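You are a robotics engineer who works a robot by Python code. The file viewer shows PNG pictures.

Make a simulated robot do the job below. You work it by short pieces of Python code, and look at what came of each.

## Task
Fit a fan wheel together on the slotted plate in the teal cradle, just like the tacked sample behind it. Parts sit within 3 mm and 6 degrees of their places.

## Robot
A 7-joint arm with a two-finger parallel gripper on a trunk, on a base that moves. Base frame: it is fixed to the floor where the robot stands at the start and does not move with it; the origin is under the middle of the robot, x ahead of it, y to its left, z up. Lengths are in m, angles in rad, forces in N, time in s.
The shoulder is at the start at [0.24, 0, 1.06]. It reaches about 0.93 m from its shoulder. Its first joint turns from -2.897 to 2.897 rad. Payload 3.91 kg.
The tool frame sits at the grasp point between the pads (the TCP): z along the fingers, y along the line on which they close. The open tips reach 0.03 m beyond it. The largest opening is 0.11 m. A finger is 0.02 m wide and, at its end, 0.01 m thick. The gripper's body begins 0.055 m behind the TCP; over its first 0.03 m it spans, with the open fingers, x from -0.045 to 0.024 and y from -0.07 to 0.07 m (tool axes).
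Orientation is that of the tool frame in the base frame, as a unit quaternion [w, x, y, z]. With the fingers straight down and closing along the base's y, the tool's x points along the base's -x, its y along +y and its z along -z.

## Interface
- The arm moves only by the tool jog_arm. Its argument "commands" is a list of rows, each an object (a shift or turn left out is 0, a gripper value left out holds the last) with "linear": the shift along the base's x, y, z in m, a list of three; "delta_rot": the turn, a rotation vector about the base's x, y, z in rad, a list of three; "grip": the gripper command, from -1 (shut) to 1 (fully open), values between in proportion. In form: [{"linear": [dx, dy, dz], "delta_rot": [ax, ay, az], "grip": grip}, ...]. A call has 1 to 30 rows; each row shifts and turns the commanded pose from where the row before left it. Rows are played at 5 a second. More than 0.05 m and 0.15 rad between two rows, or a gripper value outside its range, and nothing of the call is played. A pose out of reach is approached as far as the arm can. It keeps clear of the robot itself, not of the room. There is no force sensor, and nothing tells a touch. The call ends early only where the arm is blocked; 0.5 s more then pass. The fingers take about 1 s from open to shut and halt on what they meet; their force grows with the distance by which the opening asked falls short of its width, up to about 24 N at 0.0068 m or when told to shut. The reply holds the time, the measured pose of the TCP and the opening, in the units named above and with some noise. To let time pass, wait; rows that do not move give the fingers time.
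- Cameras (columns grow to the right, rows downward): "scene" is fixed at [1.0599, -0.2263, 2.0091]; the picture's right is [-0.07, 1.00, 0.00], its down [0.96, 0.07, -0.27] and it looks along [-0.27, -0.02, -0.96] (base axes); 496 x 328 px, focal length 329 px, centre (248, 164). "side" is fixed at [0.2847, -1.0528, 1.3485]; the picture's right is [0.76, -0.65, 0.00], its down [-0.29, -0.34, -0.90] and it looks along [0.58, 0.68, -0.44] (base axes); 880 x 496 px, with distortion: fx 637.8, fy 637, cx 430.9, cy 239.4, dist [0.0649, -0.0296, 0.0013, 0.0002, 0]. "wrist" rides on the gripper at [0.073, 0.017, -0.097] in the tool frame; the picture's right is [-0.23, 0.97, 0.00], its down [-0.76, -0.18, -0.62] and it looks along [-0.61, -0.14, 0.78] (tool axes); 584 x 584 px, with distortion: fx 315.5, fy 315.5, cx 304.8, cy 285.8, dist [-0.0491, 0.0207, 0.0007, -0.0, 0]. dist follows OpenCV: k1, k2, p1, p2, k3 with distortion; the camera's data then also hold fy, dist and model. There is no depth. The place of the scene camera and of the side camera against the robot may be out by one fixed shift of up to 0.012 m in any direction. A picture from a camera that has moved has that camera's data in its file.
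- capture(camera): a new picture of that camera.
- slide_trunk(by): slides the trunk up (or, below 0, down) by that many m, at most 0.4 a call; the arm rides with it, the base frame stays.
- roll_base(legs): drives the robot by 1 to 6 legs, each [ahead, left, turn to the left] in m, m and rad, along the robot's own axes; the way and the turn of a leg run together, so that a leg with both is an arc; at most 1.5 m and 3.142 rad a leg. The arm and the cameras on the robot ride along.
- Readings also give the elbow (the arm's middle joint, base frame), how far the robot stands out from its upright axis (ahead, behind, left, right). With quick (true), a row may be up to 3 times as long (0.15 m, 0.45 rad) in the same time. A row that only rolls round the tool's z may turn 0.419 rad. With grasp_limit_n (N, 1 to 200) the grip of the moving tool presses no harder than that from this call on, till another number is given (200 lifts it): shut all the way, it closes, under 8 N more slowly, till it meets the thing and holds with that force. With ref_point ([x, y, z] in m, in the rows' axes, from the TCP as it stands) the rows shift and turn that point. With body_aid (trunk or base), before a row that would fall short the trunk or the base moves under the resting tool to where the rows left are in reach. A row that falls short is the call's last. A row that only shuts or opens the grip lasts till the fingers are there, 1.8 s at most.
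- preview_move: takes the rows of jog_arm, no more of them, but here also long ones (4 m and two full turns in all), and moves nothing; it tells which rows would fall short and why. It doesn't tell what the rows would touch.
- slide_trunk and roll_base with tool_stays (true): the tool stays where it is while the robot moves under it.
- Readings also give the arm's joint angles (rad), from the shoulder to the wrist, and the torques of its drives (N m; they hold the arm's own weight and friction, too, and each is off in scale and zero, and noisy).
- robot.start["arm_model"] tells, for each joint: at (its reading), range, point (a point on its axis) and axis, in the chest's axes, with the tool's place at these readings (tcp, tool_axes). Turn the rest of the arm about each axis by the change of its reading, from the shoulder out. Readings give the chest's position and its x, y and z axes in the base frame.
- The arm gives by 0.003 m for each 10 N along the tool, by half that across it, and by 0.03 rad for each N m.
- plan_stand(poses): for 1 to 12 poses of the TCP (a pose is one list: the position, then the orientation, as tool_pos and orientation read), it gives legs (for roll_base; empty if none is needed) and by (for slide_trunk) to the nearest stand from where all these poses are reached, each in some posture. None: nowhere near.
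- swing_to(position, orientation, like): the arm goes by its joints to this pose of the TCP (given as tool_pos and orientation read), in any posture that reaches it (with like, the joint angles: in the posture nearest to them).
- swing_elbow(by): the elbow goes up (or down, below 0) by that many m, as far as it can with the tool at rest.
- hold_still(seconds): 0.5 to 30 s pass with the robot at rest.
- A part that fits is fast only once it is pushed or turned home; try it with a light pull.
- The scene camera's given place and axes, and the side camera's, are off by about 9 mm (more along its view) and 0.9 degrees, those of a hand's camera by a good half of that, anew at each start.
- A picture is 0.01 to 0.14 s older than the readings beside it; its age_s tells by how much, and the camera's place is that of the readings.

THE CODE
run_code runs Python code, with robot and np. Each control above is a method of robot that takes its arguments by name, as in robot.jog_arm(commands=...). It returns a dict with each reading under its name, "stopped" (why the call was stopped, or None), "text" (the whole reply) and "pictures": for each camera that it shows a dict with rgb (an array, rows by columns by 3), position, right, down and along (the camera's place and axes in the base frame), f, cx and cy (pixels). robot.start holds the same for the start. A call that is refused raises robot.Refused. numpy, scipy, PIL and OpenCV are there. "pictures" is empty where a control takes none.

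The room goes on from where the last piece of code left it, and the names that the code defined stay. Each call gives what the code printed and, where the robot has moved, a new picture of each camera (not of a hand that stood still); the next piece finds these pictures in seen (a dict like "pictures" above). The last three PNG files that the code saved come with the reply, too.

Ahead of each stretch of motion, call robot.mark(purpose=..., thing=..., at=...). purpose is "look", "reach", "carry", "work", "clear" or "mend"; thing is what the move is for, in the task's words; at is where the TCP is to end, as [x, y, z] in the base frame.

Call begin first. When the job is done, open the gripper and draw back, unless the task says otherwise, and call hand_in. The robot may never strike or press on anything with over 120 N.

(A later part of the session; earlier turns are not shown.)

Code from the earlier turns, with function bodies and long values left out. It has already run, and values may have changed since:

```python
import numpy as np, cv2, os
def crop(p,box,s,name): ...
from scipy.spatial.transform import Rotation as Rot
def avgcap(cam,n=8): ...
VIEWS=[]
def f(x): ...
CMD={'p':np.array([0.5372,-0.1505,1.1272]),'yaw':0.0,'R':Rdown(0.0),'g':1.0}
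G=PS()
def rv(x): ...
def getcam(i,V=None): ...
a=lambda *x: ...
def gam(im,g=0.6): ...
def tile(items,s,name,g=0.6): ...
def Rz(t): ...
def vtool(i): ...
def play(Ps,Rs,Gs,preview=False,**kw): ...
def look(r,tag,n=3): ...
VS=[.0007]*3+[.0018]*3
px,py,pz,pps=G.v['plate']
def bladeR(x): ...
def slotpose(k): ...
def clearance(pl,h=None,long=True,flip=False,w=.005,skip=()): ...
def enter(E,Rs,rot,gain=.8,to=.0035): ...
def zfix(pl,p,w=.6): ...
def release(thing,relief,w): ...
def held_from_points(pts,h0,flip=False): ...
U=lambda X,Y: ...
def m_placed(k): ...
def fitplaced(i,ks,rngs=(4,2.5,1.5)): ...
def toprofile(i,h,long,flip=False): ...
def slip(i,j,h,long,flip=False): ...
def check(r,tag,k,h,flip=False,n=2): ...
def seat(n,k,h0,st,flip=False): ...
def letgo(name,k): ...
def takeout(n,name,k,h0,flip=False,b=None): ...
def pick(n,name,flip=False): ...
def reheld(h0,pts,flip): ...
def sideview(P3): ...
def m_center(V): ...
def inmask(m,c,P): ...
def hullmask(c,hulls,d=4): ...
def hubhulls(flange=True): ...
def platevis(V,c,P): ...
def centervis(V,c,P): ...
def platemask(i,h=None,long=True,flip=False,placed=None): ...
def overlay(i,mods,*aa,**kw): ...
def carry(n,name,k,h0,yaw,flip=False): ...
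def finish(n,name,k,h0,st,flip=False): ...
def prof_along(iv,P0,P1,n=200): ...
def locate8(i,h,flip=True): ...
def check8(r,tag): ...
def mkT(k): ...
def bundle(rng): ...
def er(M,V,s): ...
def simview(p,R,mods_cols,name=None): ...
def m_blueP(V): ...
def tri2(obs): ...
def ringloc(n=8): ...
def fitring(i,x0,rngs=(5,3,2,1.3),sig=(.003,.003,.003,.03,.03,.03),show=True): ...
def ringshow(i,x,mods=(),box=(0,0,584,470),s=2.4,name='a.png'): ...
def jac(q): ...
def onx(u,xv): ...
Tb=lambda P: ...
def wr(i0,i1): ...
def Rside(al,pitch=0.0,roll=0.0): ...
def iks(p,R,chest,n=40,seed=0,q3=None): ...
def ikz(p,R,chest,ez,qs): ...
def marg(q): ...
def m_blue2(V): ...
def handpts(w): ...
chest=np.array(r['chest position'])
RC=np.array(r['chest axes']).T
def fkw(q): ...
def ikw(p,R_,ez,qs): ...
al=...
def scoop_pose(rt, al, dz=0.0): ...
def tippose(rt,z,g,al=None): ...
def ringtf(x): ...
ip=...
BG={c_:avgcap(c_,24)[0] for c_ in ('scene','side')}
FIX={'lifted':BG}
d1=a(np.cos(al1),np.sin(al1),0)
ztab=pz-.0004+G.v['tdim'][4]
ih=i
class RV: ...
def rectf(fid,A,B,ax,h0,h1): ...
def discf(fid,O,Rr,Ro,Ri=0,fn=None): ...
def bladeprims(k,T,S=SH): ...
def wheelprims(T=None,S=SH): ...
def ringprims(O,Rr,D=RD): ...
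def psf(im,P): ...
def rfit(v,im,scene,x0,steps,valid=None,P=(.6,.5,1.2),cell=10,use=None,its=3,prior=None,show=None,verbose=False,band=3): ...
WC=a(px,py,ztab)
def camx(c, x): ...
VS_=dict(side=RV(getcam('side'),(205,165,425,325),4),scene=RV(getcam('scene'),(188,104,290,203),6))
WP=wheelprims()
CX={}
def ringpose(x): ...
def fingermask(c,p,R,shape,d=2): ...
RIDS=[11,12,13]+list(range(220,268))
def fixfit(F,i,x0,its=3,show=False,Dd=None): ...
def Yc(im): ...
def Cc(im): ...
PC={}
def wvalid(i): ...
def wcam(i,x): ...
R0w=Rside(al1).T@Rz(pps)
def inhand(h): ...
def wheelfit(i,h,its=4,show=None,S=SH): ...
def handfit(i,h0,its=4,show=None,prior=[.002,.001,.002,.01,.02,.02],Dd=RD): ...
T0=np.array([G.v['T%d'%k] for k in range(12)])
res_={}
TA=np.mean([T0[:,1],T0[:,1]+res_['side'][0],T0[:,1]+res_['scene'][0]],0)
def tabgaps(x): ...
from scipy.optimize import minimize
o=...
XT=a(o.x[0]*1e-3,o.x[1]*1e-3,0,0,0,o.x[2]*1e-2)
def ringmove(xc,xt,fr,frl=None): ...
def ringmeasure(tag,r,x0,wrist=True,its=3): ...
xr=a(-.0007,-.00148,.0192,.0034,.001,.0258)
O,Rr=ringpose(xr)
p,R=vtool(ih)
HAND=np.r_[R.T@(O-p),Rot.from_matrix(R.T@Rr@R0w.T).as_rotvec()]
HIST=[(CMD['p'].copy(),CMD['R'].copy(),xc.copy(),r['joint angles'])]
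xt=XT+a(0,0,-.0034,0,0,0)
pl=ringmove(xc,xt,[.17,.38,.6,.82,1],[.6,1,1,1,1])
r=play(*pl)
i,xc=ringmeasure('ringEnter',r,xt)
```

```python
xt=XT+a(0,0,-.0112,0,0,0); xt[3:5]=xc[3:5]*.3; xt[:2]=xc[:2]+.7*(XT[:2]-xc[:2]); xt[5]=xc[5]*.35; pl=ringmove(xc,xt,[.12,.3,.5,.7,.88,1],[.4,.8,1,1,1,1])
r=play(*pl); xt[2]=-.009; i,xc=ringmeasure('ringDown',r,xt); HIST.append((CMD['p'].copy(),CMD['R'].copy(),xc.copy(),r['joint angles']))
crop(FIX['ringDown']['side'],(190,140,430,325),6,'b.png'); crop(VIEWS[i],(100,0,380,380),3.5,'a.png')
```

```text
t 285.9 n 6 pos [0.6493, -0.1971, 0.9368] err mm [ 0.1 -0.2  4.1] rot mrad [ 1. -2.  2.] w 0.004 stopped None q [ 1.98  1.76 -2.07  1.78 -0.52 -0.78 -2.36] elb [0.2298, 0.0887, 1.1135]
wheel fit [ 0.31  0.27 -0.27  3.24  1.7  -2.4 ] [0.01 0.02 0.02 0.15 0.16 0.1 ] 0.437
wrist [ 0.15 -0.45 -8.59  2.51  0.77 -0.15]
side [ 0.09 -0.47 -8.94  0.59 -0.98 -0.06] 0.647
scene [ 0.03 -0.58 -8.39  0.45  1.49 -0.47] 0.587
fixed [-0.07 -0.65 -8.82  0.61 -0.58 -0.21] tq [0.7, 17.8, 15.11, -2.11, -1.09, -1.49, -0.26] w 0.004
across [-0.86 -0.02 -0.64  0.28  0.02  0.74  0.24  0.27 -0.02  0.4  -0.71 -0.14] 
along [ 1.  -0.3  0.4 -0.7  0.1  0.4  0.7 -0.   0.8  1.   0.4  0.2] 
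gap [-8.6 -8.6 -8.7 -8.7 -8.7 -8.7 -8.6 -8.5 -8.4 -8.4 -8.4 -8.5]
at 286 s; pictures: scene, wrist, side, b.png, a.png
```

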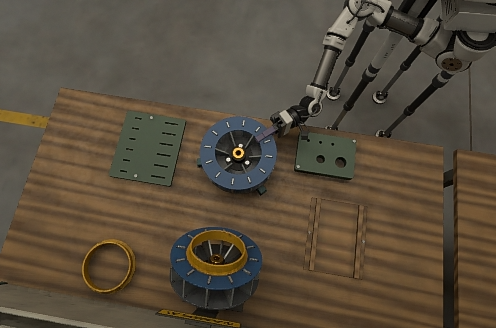

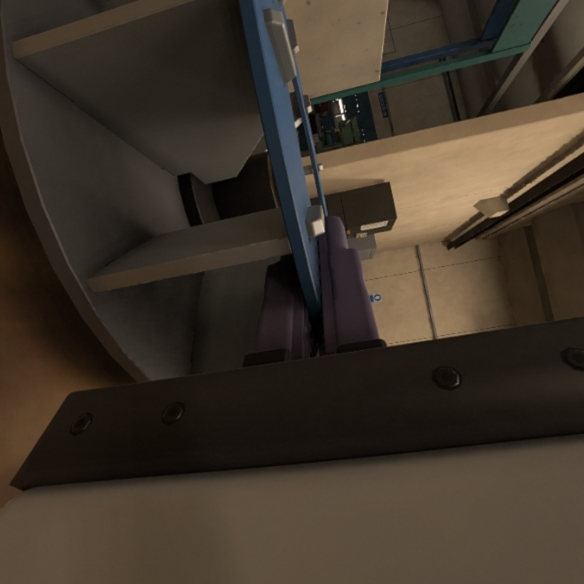

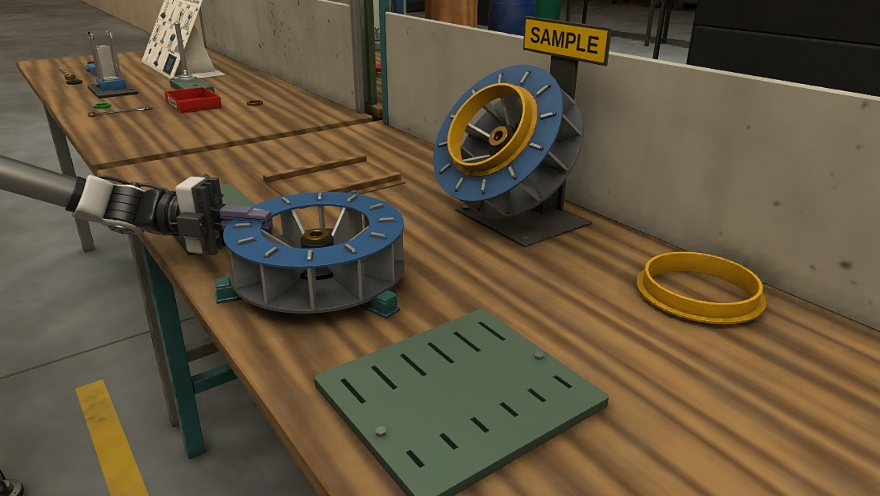

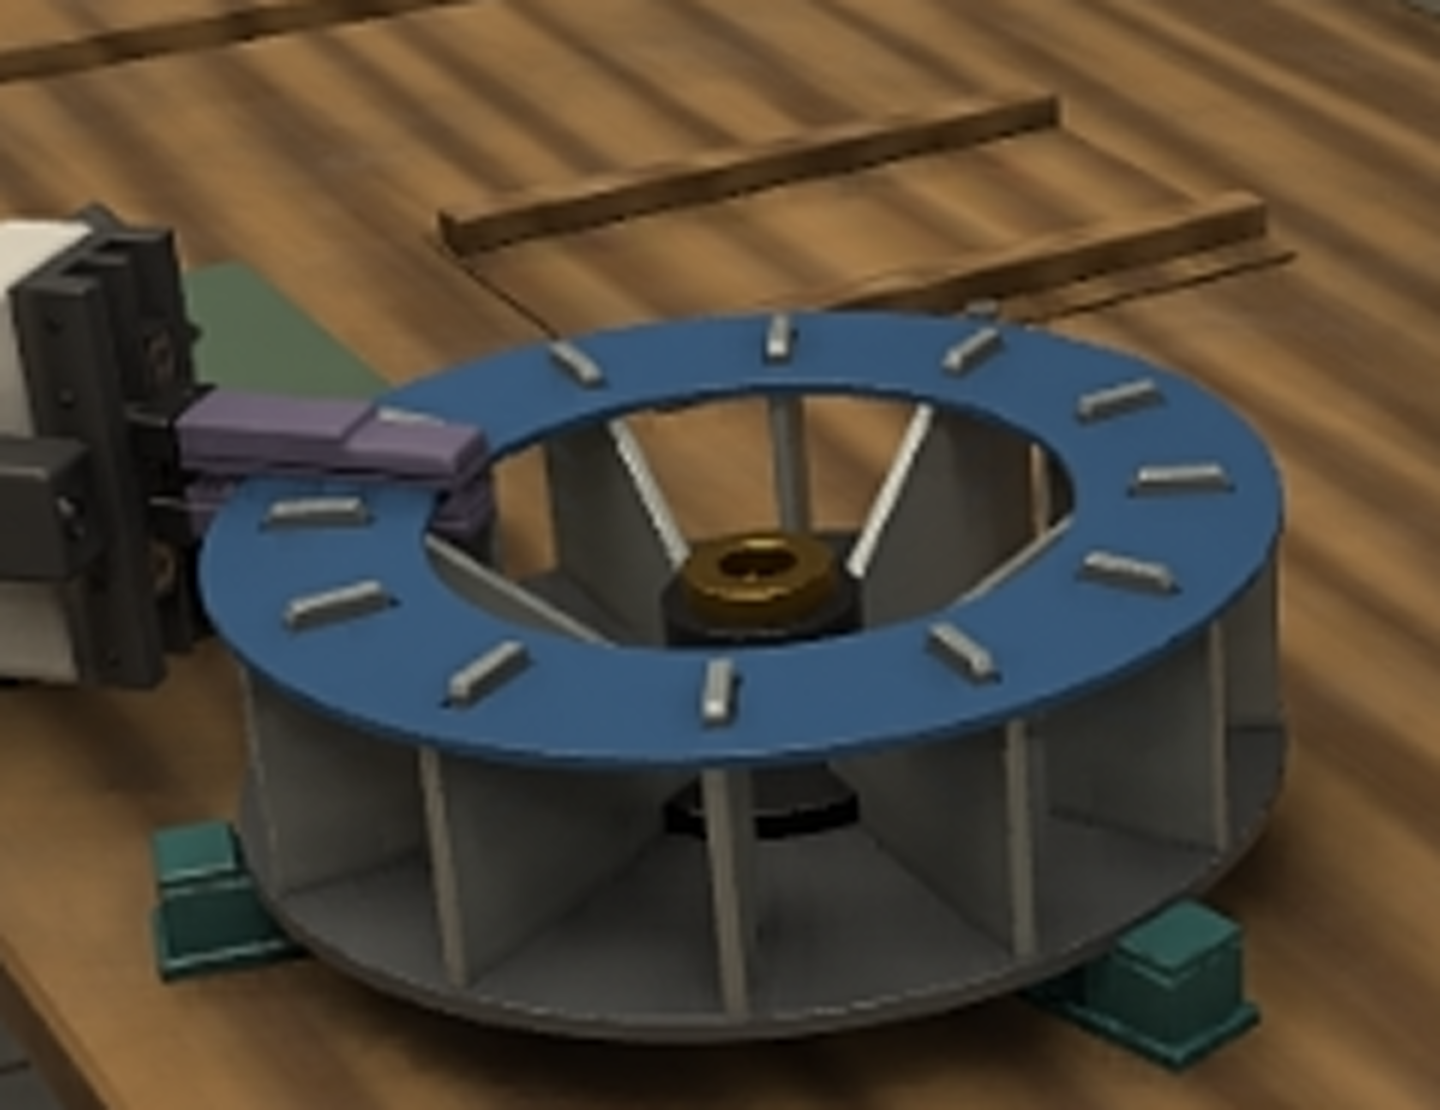

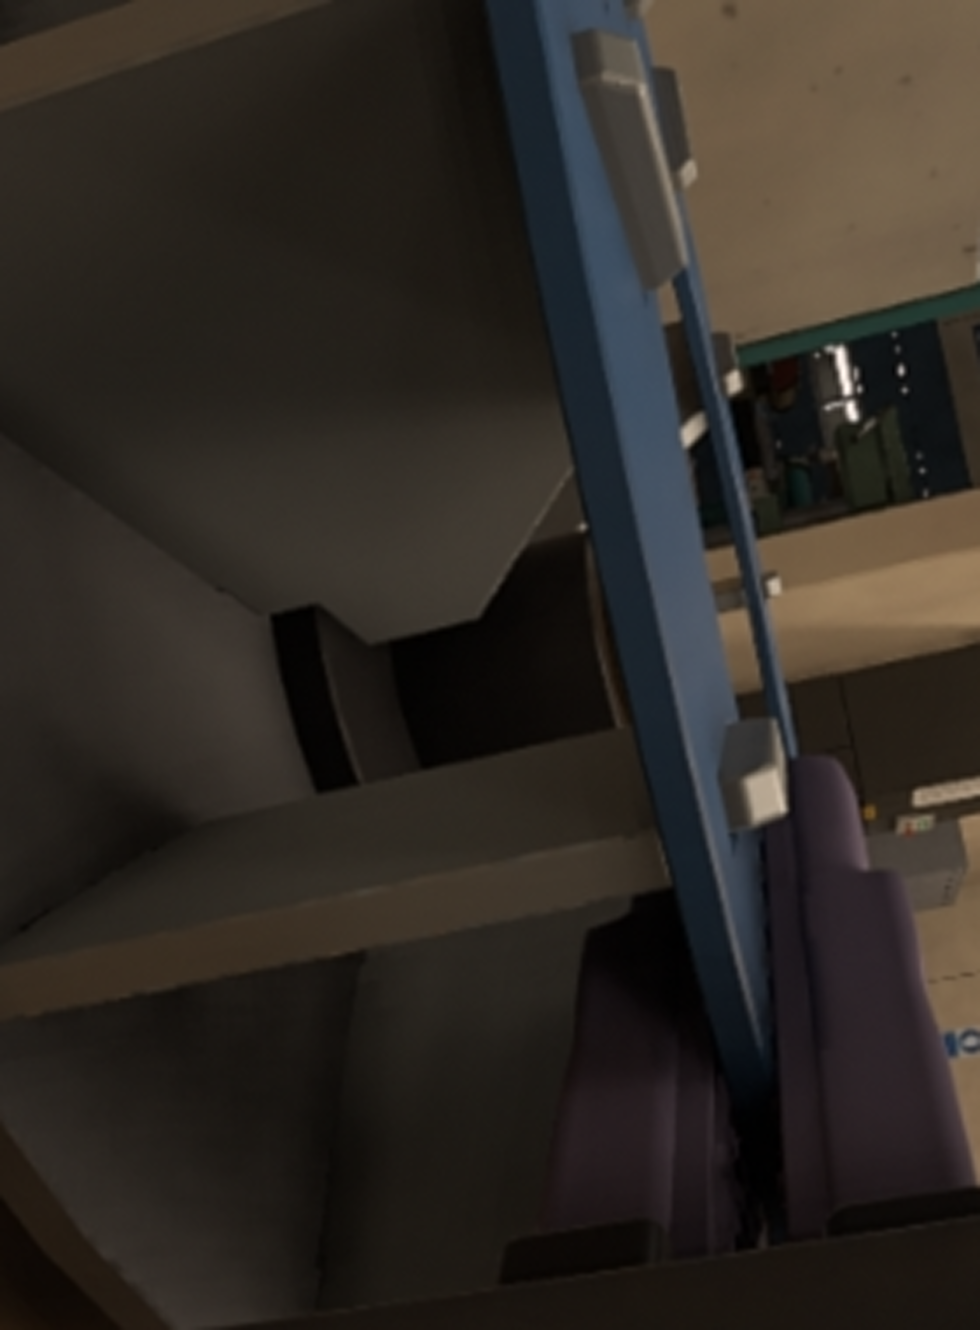

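```python
crop(BG['side'],(625,238,780,335),9,'a.png'); crop(BG['scene'],(70,228,150,303),13,'b.png')
tile([(VIEWS[124],(0,260,90,410)),(VIEWS[146],(345,100,395,250)) if False else (VIEWS[ip],(345,70,435,220))],8,'c.png')
print(G.v['p_yellowtop'],[ (n,v['tag']) for n,v in enumerate(VIEWS) if n>=140])
```

```text
[ 1.1277 -0.6838  0.869 ] [(140, 'swung'), (141, 'preScoop'), (142, 'scooped'), (143, 'scooped2'), (144, 'raised'), (145, 'pinched'), (146, 'lifted'), (147, 'ringHover'), (148, 'ringNear'), (149, 'ringNear2'), (150, 'ringEnter'), (151, 'ringDown')]
at 286 s; pictures: a.png, b.png, c.png
```

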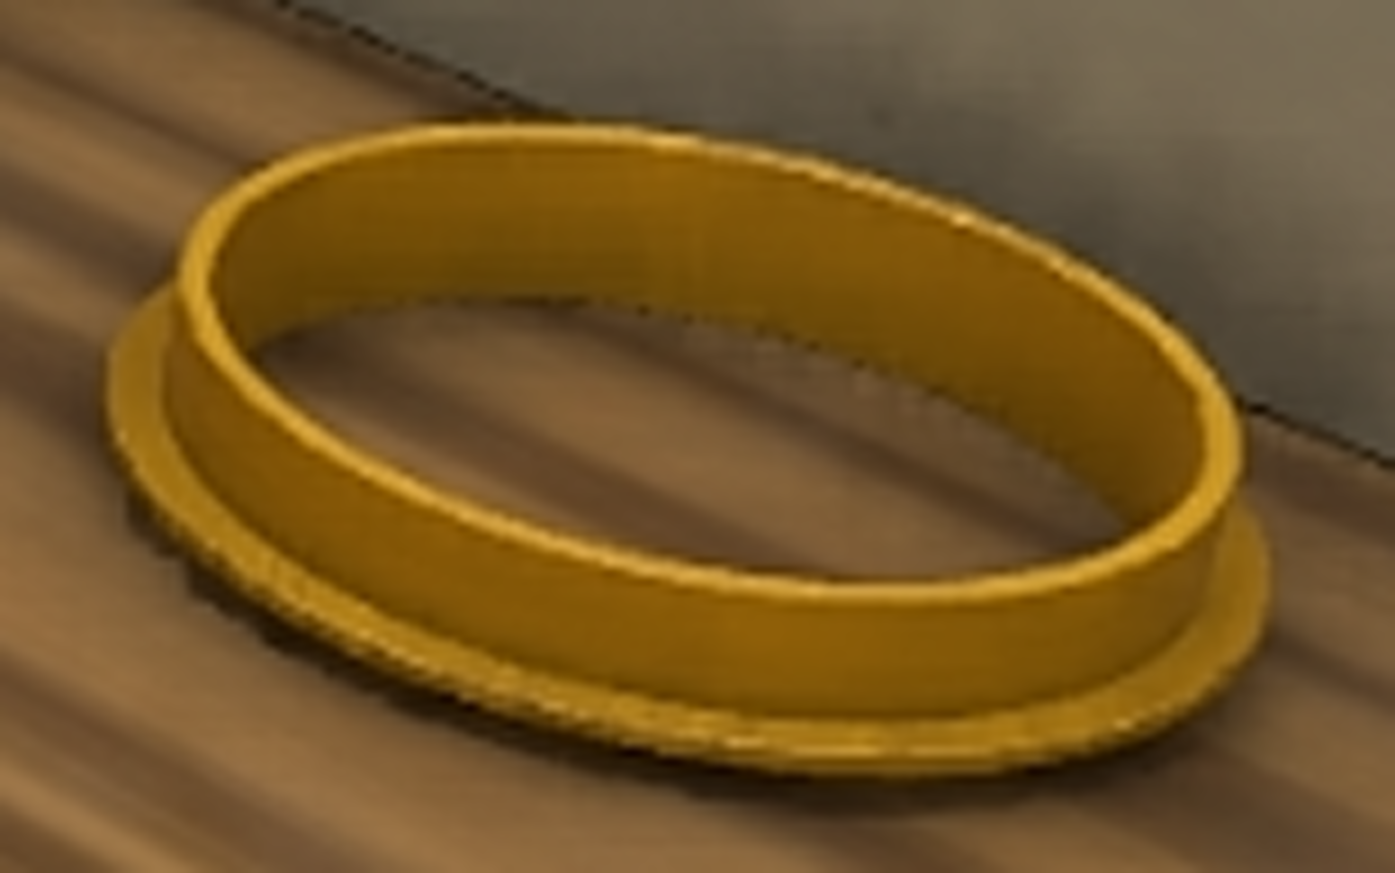

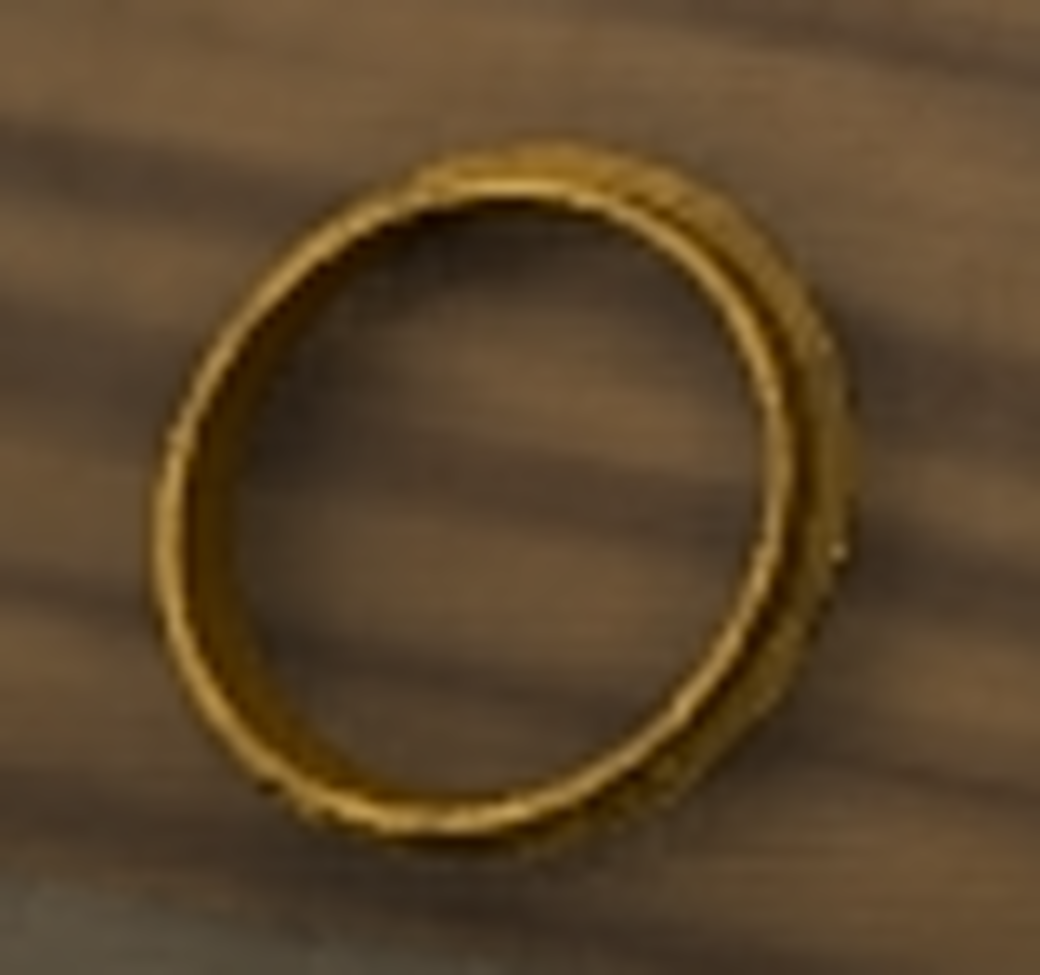

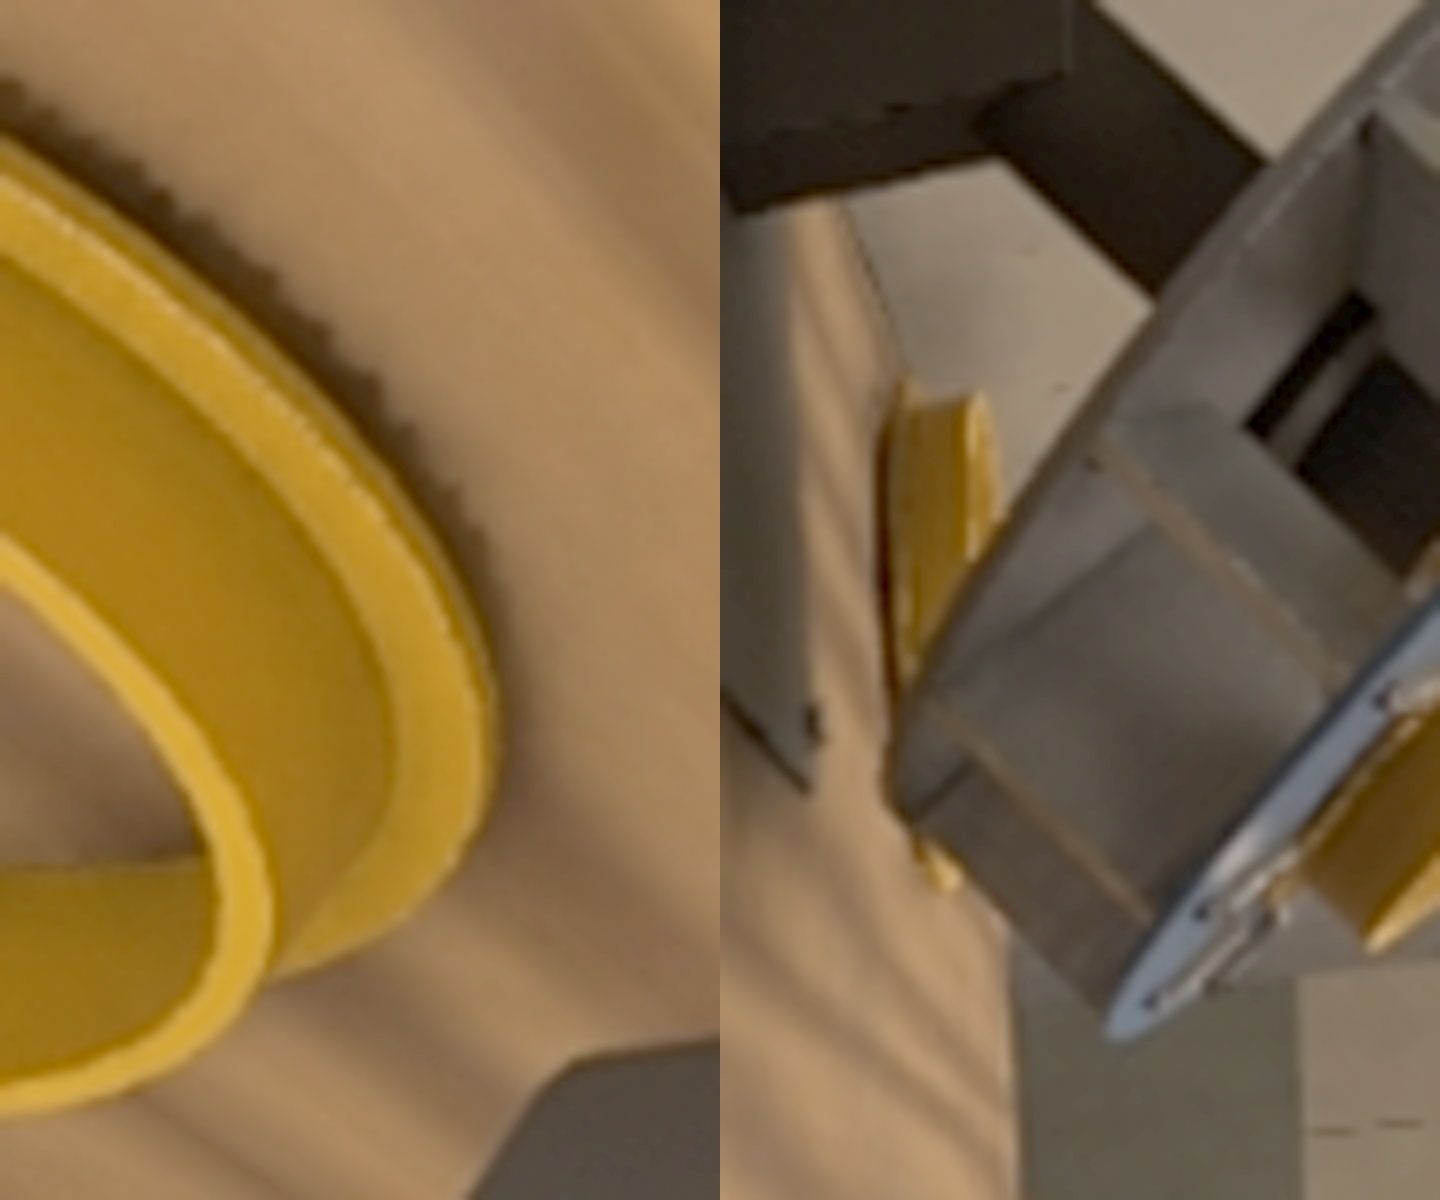

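```python
import inspect, time
print(CMD, chest, RC, al, d1)
c=robot.capture(camera='side')
print({k:v for k,v in c.items() if k not in ('pictures',)})
```

```text
{'p': array([ 0.6492, -0.1969,  0.9327]), 'yaw': np.float64(-2.4732694105553223), 'R': array([[ 0.7849,  0.0019,  0.6197],
       [ 0.6197,  0.0063, -0.7848],
       [-0.0054,  1.    ,  0.0038]]), 'g': -1} [0.2479 0.4262 1.0588] [[ 0.9999  0.0134 -0.0002]
 [-0.0134  0.9999 -0.0002]
 [ 0.0002  0.0002  1.    ]] -0.8377580409572782 [ 0.6397 -0.7686  0.    ]
{'stopped': None, 'text': 'taken', 'taken': ''}
at 286 s; pictures: none, as the robot has not moved
```

```python
print(r.keys())
print({k:v for k,v in r.items() if k not in ('pictures','text')})
from PIL import Image
for cn in ['scene','side','wrist']:
    p=avgcap(cn,4)[0]
    Image.fromarray(p['rgb']).resize((p['rgb'].shape[1]*2 if cn!='side' else 1320,p['rgb'].shape[0]*2 if cn!='side' else 744),Image.LANCZOS).save(f'now_{cn}.png')
```

```text
dict_keys(['stopped', 'text', 'time_s', 'tool_pos', 'orientation', 'width', 'joint angles', 'joint torques', 'elbow', "joints allow a turn about the tool's z of", 'trunk travel left (down, up)', 'robot x, y, heading', 'stands out', 'chest position', 'chest axes', 'pictures'])
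{'stopped': None, 'time_s': 285.9, 'tool_pos': [0.6493, -0.1971, 0.9368], 'orientation': [0.67, 0.666, 0.233, 0.232], 'width': 0.004, 'joint angles': [1.979, 1.761, -2.066, 1.78, -0.515, -0.785, -2.361], 'joint torques': [0.7, 17.8, 15.11, -2.11, -1.09, -1.49, -0.26], 'elbow': [0.2298, 0.0887, 1.1135], "joints allow a turn about the tool's z of": [0.349, -0.698], 'trunk travel left (down, up)': [-0.574, 0.108], 'robot x, y, heading': [0.1086, 0.4284, -0.012], 'stands out': [0.576, 0.34, 0.34, 0.647], 'chest position': [0.2476, 0.4261, 1.0586], 'chest axes': [[0.9999, -0.0134, -0.0001], [0.0134, 0.9999, 0.0001], [0.0001, -0.0001, 1.0]]}
at 286 s; pictures: now_scene.png, now_side.png, now_wrist.png
```

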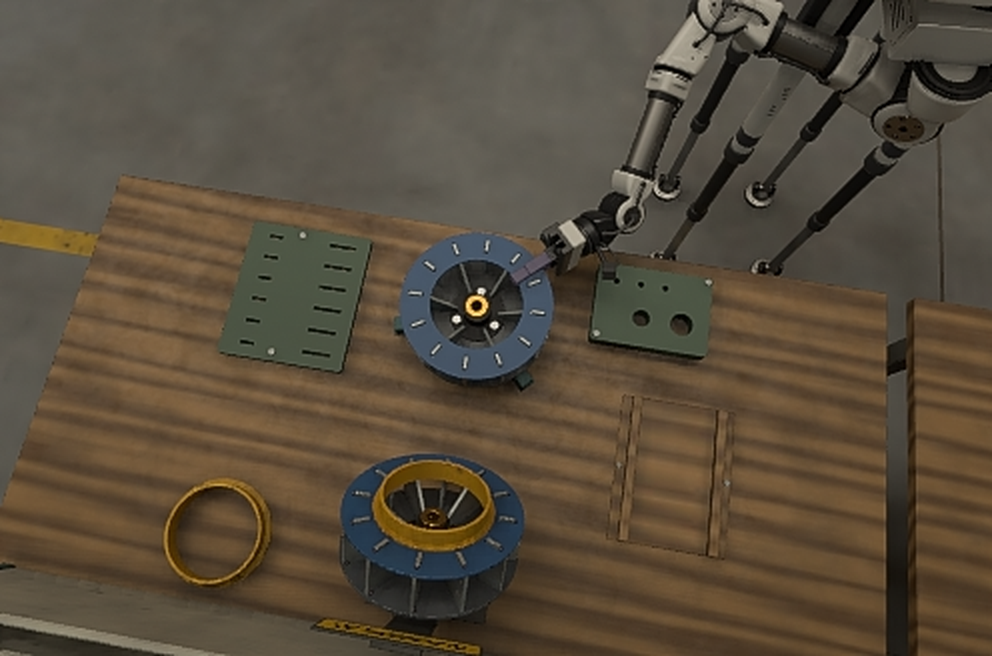

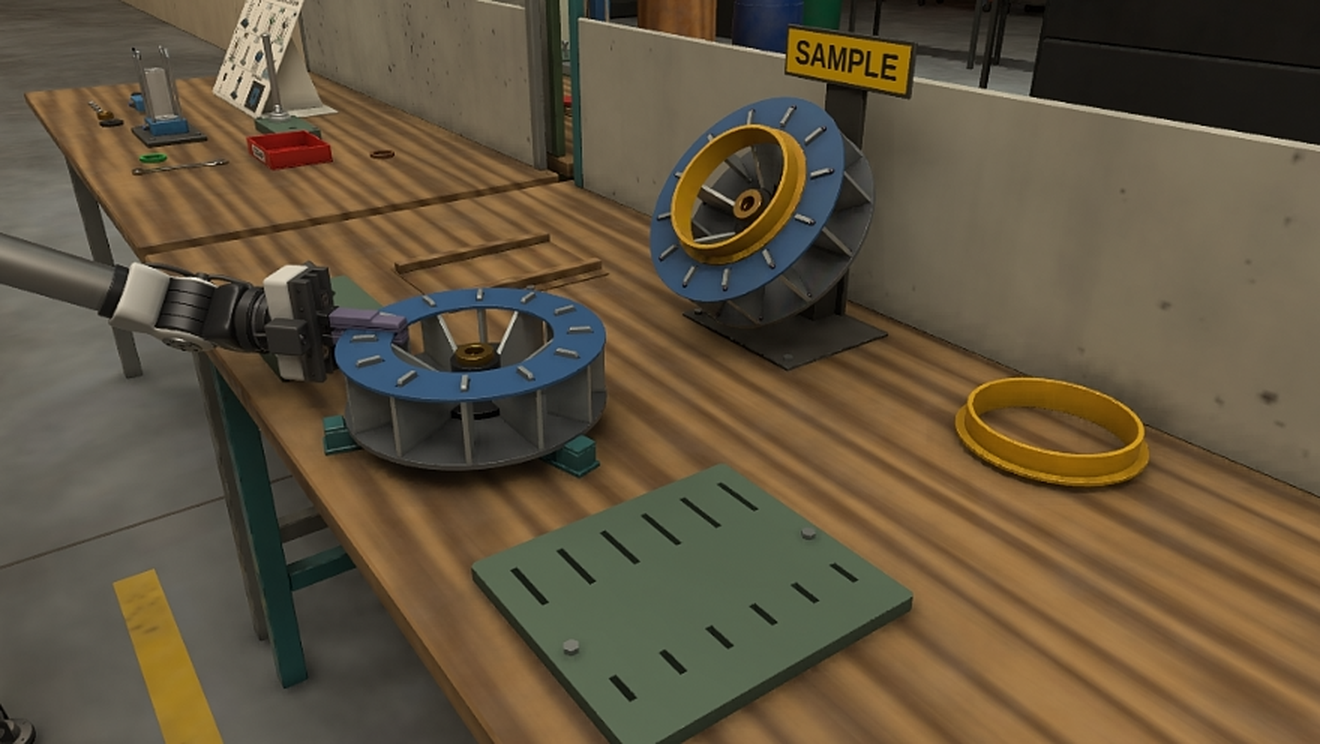

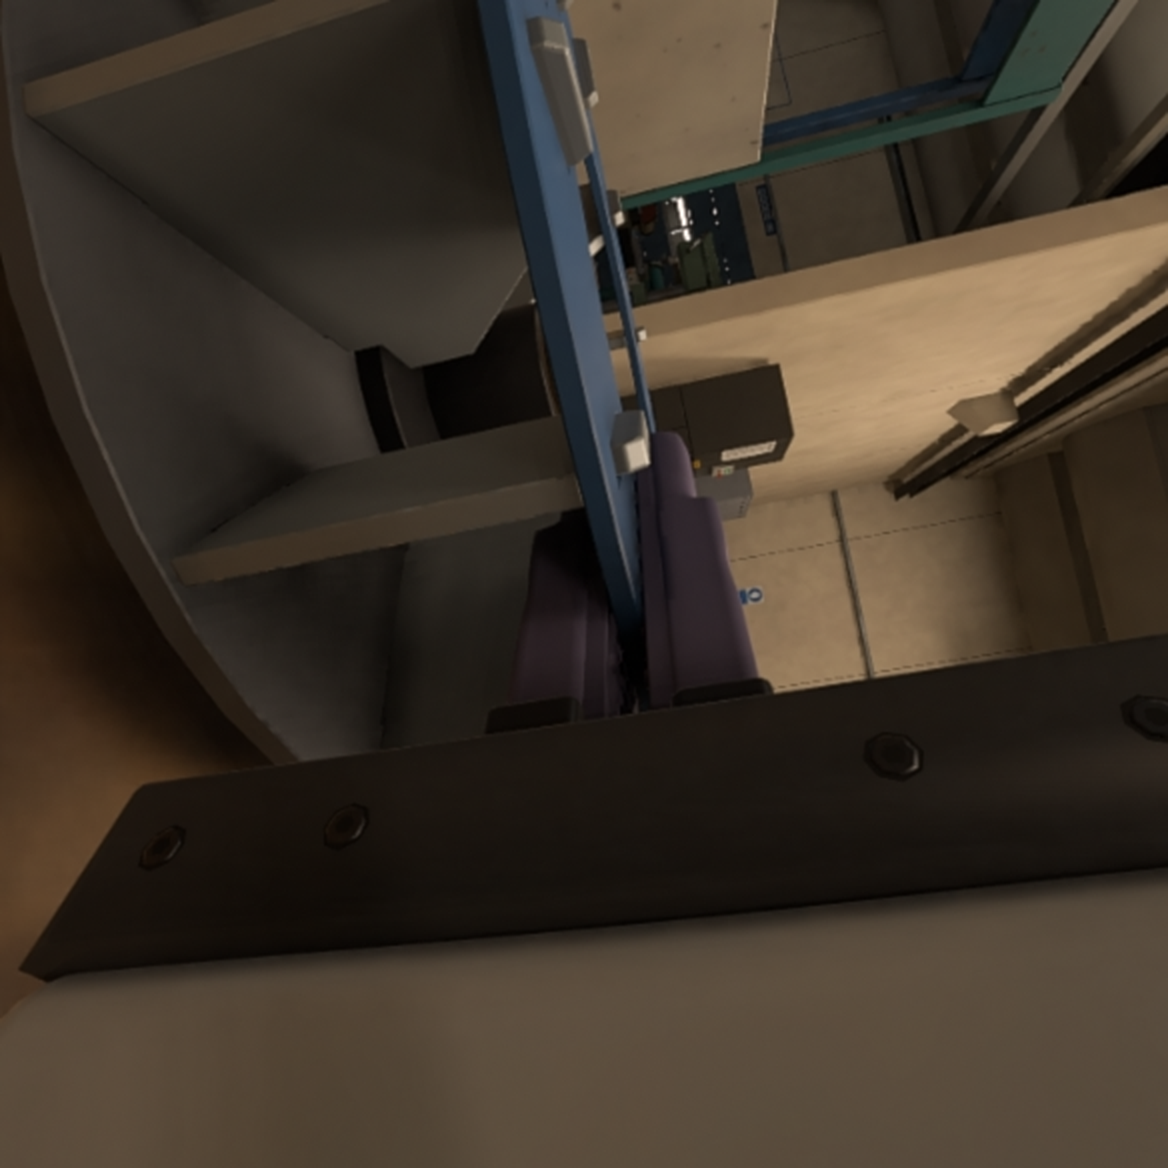

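```python
SD=avgcap('side',24)[0]; SC=avgcap('scene',24)[0]
tile([(SD,(625,240,775,335))],9,'c1.png',g=0.7)
tile([(SC,(72,228,146,302))],12,'c2.png',g=0.7)
tile([(SD,(430,60,590,215))],7,'c3.png',g=0.7)
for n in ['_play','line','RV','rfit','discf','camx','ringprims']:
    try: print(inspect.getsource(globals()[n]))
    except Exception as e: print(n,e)
```

```text
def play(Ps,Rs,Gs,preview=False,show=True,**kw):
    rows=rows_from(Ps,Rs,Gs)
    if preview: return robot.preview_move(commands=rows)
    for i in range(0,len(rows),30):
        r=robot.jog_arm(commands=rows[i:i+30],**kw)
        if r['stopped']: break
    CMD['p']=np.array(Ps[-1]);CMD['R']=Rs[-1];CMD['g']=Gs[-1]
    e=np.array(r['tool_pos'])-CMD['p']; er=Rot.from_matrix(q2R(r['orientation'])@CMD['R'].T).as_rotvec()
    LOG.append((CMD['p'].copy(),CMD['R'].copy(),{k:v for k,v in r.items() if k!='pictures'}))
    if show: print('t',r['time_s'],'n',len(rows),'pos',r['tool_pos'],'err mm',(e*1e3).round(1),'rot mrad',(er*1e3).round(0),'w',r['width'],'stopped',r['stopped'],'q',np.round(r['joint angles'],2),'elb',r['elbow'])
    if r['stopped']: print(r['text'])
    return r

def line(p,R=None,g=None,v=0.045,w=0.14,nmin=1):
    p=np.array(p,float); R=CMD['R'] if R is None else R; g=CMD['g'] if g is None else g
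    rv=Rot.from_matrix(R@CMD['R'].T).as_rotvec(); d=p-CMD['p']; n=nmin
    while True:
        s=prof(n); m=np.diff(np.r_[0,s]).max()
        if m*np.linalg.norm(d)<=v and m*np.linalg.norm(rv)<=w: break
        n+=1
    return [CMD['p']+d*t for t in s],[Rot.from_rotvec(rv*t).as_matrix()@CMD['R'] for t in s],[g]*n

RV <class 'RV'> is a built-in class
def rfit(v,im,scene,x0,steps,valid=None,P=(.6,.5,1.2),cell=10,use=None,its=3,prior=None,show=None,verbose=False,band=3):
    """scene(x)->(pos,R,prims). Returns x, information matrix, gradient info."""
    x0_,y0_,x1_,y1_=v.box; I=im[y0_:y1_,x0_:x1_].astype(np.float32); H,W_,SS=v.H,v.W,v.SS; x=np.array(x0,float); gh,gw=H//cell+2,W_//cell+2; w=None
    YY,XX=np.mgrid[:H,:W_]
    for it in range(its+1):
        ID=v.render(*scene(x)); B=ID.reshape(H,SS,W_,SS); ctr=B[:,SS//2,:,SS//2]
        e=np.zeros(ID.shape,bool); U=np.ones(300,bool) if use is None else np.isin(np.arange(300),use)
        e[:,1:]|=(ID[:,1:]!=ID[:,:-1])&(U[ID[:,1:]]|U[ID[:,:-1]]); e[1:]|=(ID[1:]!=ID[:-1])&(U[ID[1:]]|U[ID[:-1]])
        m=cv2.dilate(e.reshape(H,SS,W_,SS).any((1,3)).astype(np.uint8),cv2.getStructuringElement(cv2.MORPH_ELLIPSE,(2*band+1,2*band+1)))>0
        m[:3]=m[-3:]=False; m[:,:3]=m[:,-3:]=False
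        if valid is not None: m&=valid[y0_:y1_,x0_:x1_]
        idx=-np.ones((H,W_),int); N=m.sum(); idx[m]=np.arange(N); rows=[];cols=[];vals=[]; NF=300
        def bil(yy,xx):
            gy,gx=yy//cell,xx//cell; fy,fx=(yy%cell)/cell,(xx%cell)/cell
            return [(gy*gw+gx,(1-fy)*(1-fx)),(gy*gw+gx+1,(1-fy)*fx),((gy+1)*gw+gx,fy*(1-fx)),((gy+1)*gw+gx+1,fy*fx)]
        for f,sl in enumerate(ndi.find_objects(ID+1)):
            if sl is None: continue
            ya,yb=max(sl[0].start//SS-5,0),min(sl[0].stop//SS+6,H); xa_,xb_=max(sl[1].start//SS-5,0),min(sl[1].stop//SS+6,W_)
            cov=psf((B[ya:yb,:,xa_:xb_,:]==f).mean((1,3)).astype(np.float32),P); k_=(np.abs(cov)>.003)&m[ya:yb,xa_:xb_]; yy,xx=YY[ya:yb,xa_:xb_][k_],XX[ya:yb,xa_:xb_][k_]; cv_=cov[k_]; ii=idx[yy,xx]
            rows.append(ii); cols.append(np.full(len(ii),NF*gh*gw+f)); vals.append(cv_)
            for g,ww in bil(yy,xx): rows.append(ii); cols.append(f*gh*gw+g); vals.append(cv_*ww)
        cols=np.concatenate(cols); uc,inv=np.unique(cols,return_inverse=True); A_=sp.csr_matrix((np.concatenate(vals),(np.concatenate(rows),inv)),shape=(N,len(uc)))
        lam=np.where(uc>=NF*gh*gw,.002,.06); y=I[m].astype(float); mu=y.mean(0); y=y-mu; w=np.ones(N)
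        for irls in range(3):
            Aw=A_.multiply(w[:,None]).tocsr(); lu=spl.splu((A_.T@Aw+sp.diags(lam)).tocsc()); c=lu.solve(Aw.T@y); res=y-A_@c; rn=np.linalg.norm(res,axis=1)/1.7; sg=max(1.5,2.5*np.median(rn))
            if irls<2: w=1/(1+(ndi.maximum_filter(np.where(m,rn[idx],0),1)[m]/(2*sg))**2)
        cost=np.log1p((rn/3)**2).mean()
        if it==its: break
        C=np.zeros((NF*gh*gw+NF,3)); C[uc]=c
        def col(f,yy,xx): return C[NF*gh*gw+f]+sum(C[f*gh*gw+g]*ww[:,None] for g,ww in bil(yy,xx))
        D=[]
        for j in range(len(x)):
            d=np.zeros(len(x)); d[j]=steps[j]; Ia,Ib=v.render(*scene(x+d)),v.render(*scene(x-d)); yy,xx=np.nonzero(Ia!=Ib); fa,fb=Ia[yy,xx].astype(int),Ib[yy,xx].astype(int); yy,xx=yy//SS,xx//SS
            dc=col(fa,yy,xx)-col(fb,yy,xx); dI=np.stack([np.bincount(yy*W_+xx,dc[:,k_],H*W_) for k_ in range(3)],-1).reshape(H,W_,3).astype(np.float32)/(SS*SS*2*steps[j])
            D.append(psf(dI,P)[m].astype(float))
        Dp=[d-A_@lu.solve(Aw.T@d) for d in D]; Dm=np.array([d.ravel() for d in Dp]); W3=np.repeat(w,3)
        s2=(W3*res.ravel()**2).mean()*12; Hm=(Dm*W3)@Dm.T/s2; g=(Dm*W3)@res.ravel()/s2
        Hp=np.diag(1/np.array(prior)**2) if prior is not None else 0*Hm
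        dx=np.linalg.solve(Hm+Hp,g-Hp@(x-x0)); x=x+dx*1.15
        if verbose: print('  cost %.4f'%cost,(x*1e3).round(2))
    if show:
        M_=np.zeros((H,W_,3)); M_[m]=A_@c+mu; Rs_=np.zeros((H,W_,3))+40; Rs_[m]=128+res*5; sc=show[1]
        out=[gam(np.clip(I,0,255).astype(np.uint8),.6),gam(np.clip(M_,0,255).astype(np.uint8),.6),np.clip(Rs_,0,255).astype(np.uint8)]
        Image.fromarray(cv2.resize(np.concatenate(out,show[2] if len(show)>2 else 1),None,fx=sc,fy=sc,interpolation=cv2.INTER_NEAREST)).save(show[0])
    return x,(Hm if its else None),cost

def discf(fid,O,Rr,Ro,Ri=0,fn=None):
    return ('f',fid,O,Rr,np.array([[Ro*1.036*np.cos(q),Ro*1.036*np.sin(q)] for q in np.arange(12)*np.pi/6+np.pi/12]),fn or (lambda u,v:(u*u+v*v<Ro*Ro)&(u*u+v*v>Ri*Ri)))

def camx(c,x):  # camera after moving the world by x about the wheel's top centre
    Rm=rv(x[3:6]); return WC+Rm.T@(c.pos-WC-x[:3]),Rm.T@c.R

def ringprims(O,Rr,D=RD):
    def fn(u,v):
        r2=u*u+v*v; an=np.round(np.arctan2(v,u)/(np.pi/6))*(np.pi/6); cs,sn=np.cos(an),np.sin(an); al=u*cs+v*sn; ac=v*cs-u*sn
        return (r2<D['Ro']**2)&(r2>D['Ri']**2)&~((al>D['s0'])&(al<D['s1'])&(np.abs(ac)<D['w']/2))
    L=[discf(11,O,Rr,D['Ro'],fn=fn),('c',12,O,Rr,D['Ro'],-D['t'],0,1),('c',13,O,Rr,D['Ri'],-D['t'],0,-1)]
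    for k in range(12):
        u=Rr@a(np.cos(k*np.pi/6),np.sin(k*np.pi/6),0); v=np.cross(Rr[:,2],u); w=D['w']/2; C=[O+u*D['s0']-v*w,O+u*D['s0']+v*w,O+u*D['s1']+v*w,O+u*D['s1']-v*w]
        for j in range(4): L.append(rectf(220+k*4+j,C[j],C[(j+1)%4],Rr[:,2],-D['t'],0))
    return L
at 286 s; pictures: c1.png, c2.png, c3.png
```

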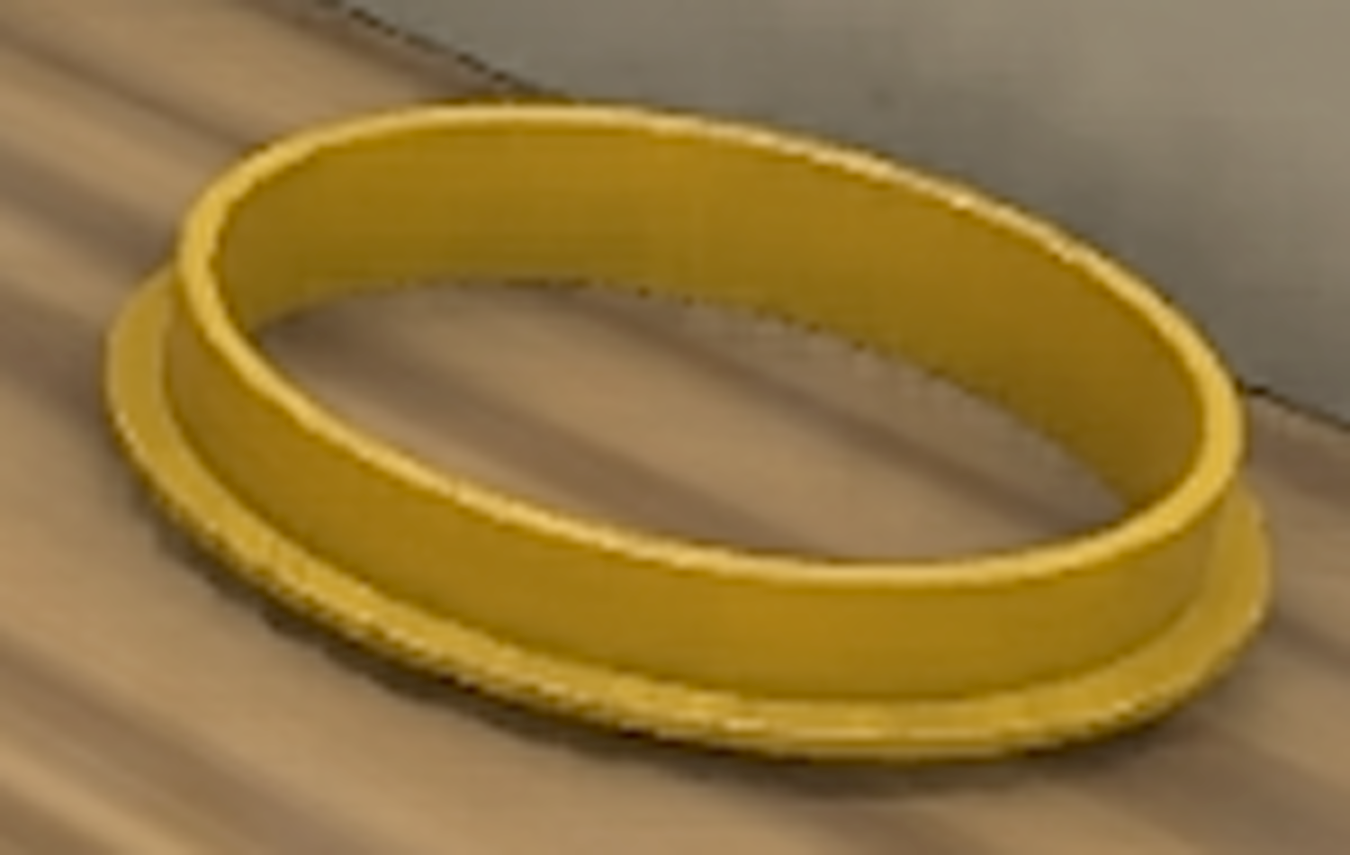

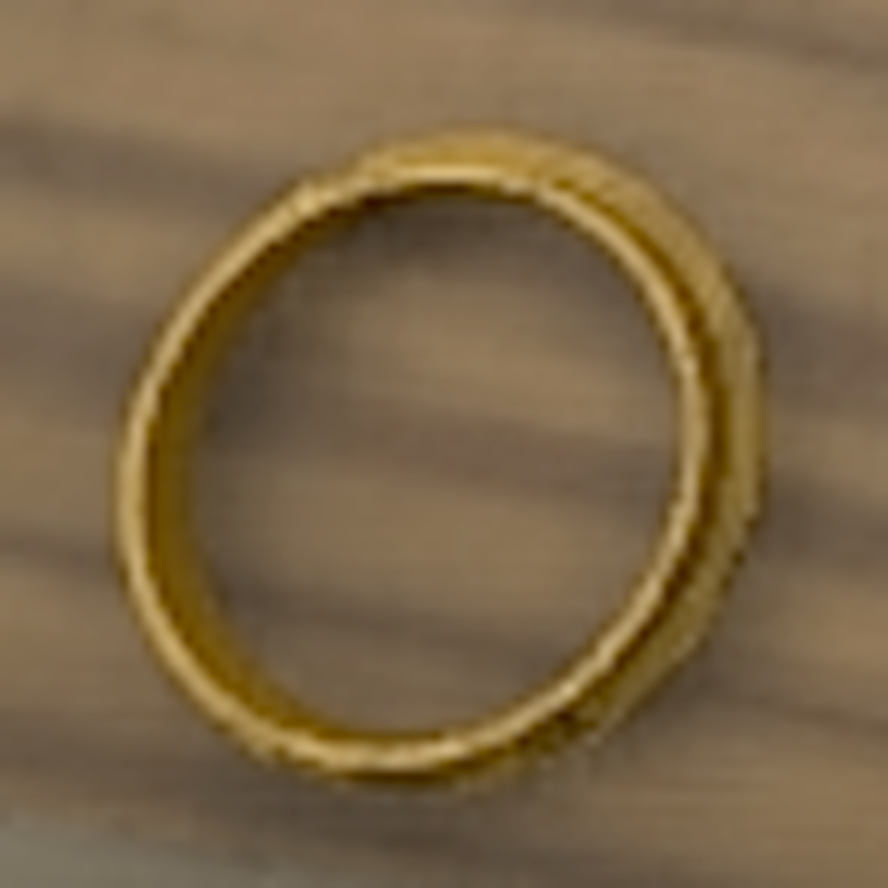

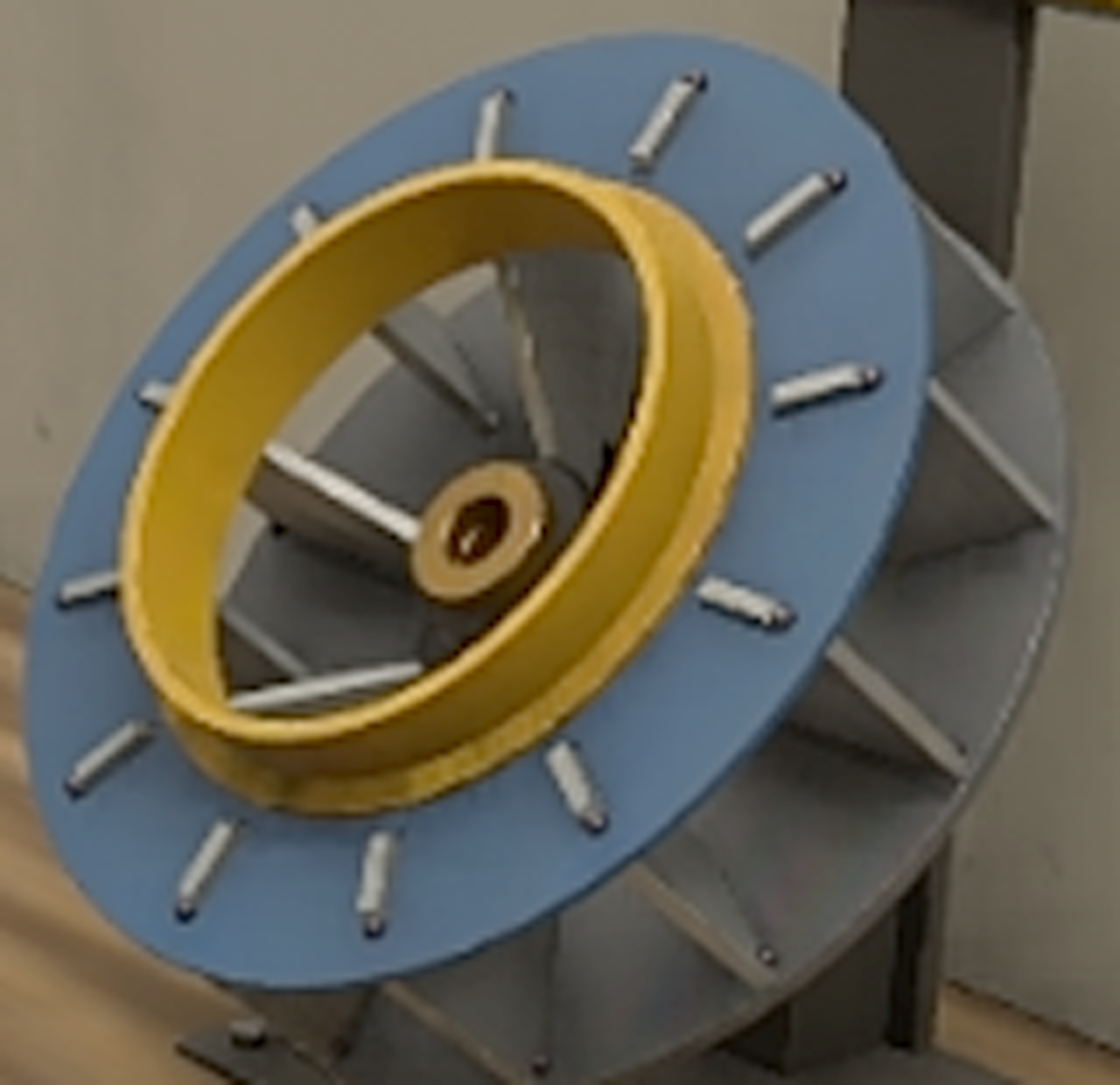

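```python
print(CX, PC.keys(), {k:(v.box,v.SS) for k,v in VS_.items()})
def colprims(O,Rr,D):
    Z=Rr[:,2]
    return [discf(21,O,Rr,D['Ro'],D['Ri']),('c',22,O,Rr,D['Ro'],-D['hw'],0,1),('c',23,O,Rr,D['Ri'],-D['H'],0,-1),
            discf(24,O-Z*D['hw'],Rr,D['Rf'],D['Ro']-.0005),('c',25,O,Rr,D['Rf'],-D['hw']-D['tf'],-D['hw'],1),('c',26,O,Rr,D['Ro'],-D['H'],-D['hw']-D['tf'],1)]
CD=dict(Ro=.079,Ri=.075,hw=.020,Rf=.087,tf=.003,H=.030)
keys=['Ro','Ri','hw','Rf','tf','H']
cams={cn:camx(getcam(cn),CX[cn]) for cn in ('scene','side')}
VC={'side':RV(getcam('side'),(625,240,775,335),6),'scene':RV(getcam('scene'),(72,228,146,302),6)}
IM={'side':SD,'scene':SC}
x=np.r_[1.128,-.684,.869,[CD[k] for k in keys]]
def sc(cn):
    def f(x): return cams[cn]+(colprims(x[:3],np.eye(3),dict(zip(keys,x[3:]))),)
    return f
print(Yc, Cc)
for cn in cams:
    ID=VC[cn].render(*sc(cn)(x)); b=VC[cn].box
    im=gam(cv2.resize(IM[cn]['rgb'][b[1]:b[3],b[0]:b[2]],None,fx=6,fy=6,interpolation=cv2.INTER_CUBIC),.7).copy()
    e=np.zeros(ID.shape,bool); e[1:]|=ID[1:]!=ID[:-1]; e[:,1:]|=ID[:,1:]!=ID[:,:-1]; im[e]=(255,0,0); Image.fromarray(im).save(f'o_{cn}.png')
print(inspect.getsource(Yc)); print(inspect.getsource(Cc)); print(PC)
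```

```text
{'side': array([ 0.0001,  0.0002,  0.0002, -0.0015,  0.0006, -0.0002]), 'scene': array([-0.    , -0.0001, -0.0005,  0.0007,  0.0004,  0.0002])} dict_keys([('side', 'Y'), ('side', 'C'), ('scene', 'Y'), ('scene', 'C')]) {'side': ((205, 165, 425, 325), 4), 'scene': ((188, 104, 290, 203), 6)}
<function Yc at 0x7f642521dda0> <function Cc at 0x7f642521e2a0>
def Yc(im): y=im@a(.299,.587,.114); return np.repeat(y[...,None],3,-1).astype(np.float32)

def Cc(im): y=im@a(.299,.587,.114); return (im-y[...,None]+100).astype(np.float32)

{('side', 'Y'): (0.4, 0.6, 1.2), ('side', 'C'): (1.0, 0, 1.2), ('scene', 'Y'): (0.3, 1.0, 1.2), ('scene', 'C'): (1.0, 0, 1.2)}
at 286 s; pictures: o_scene.png, o_side.png
```

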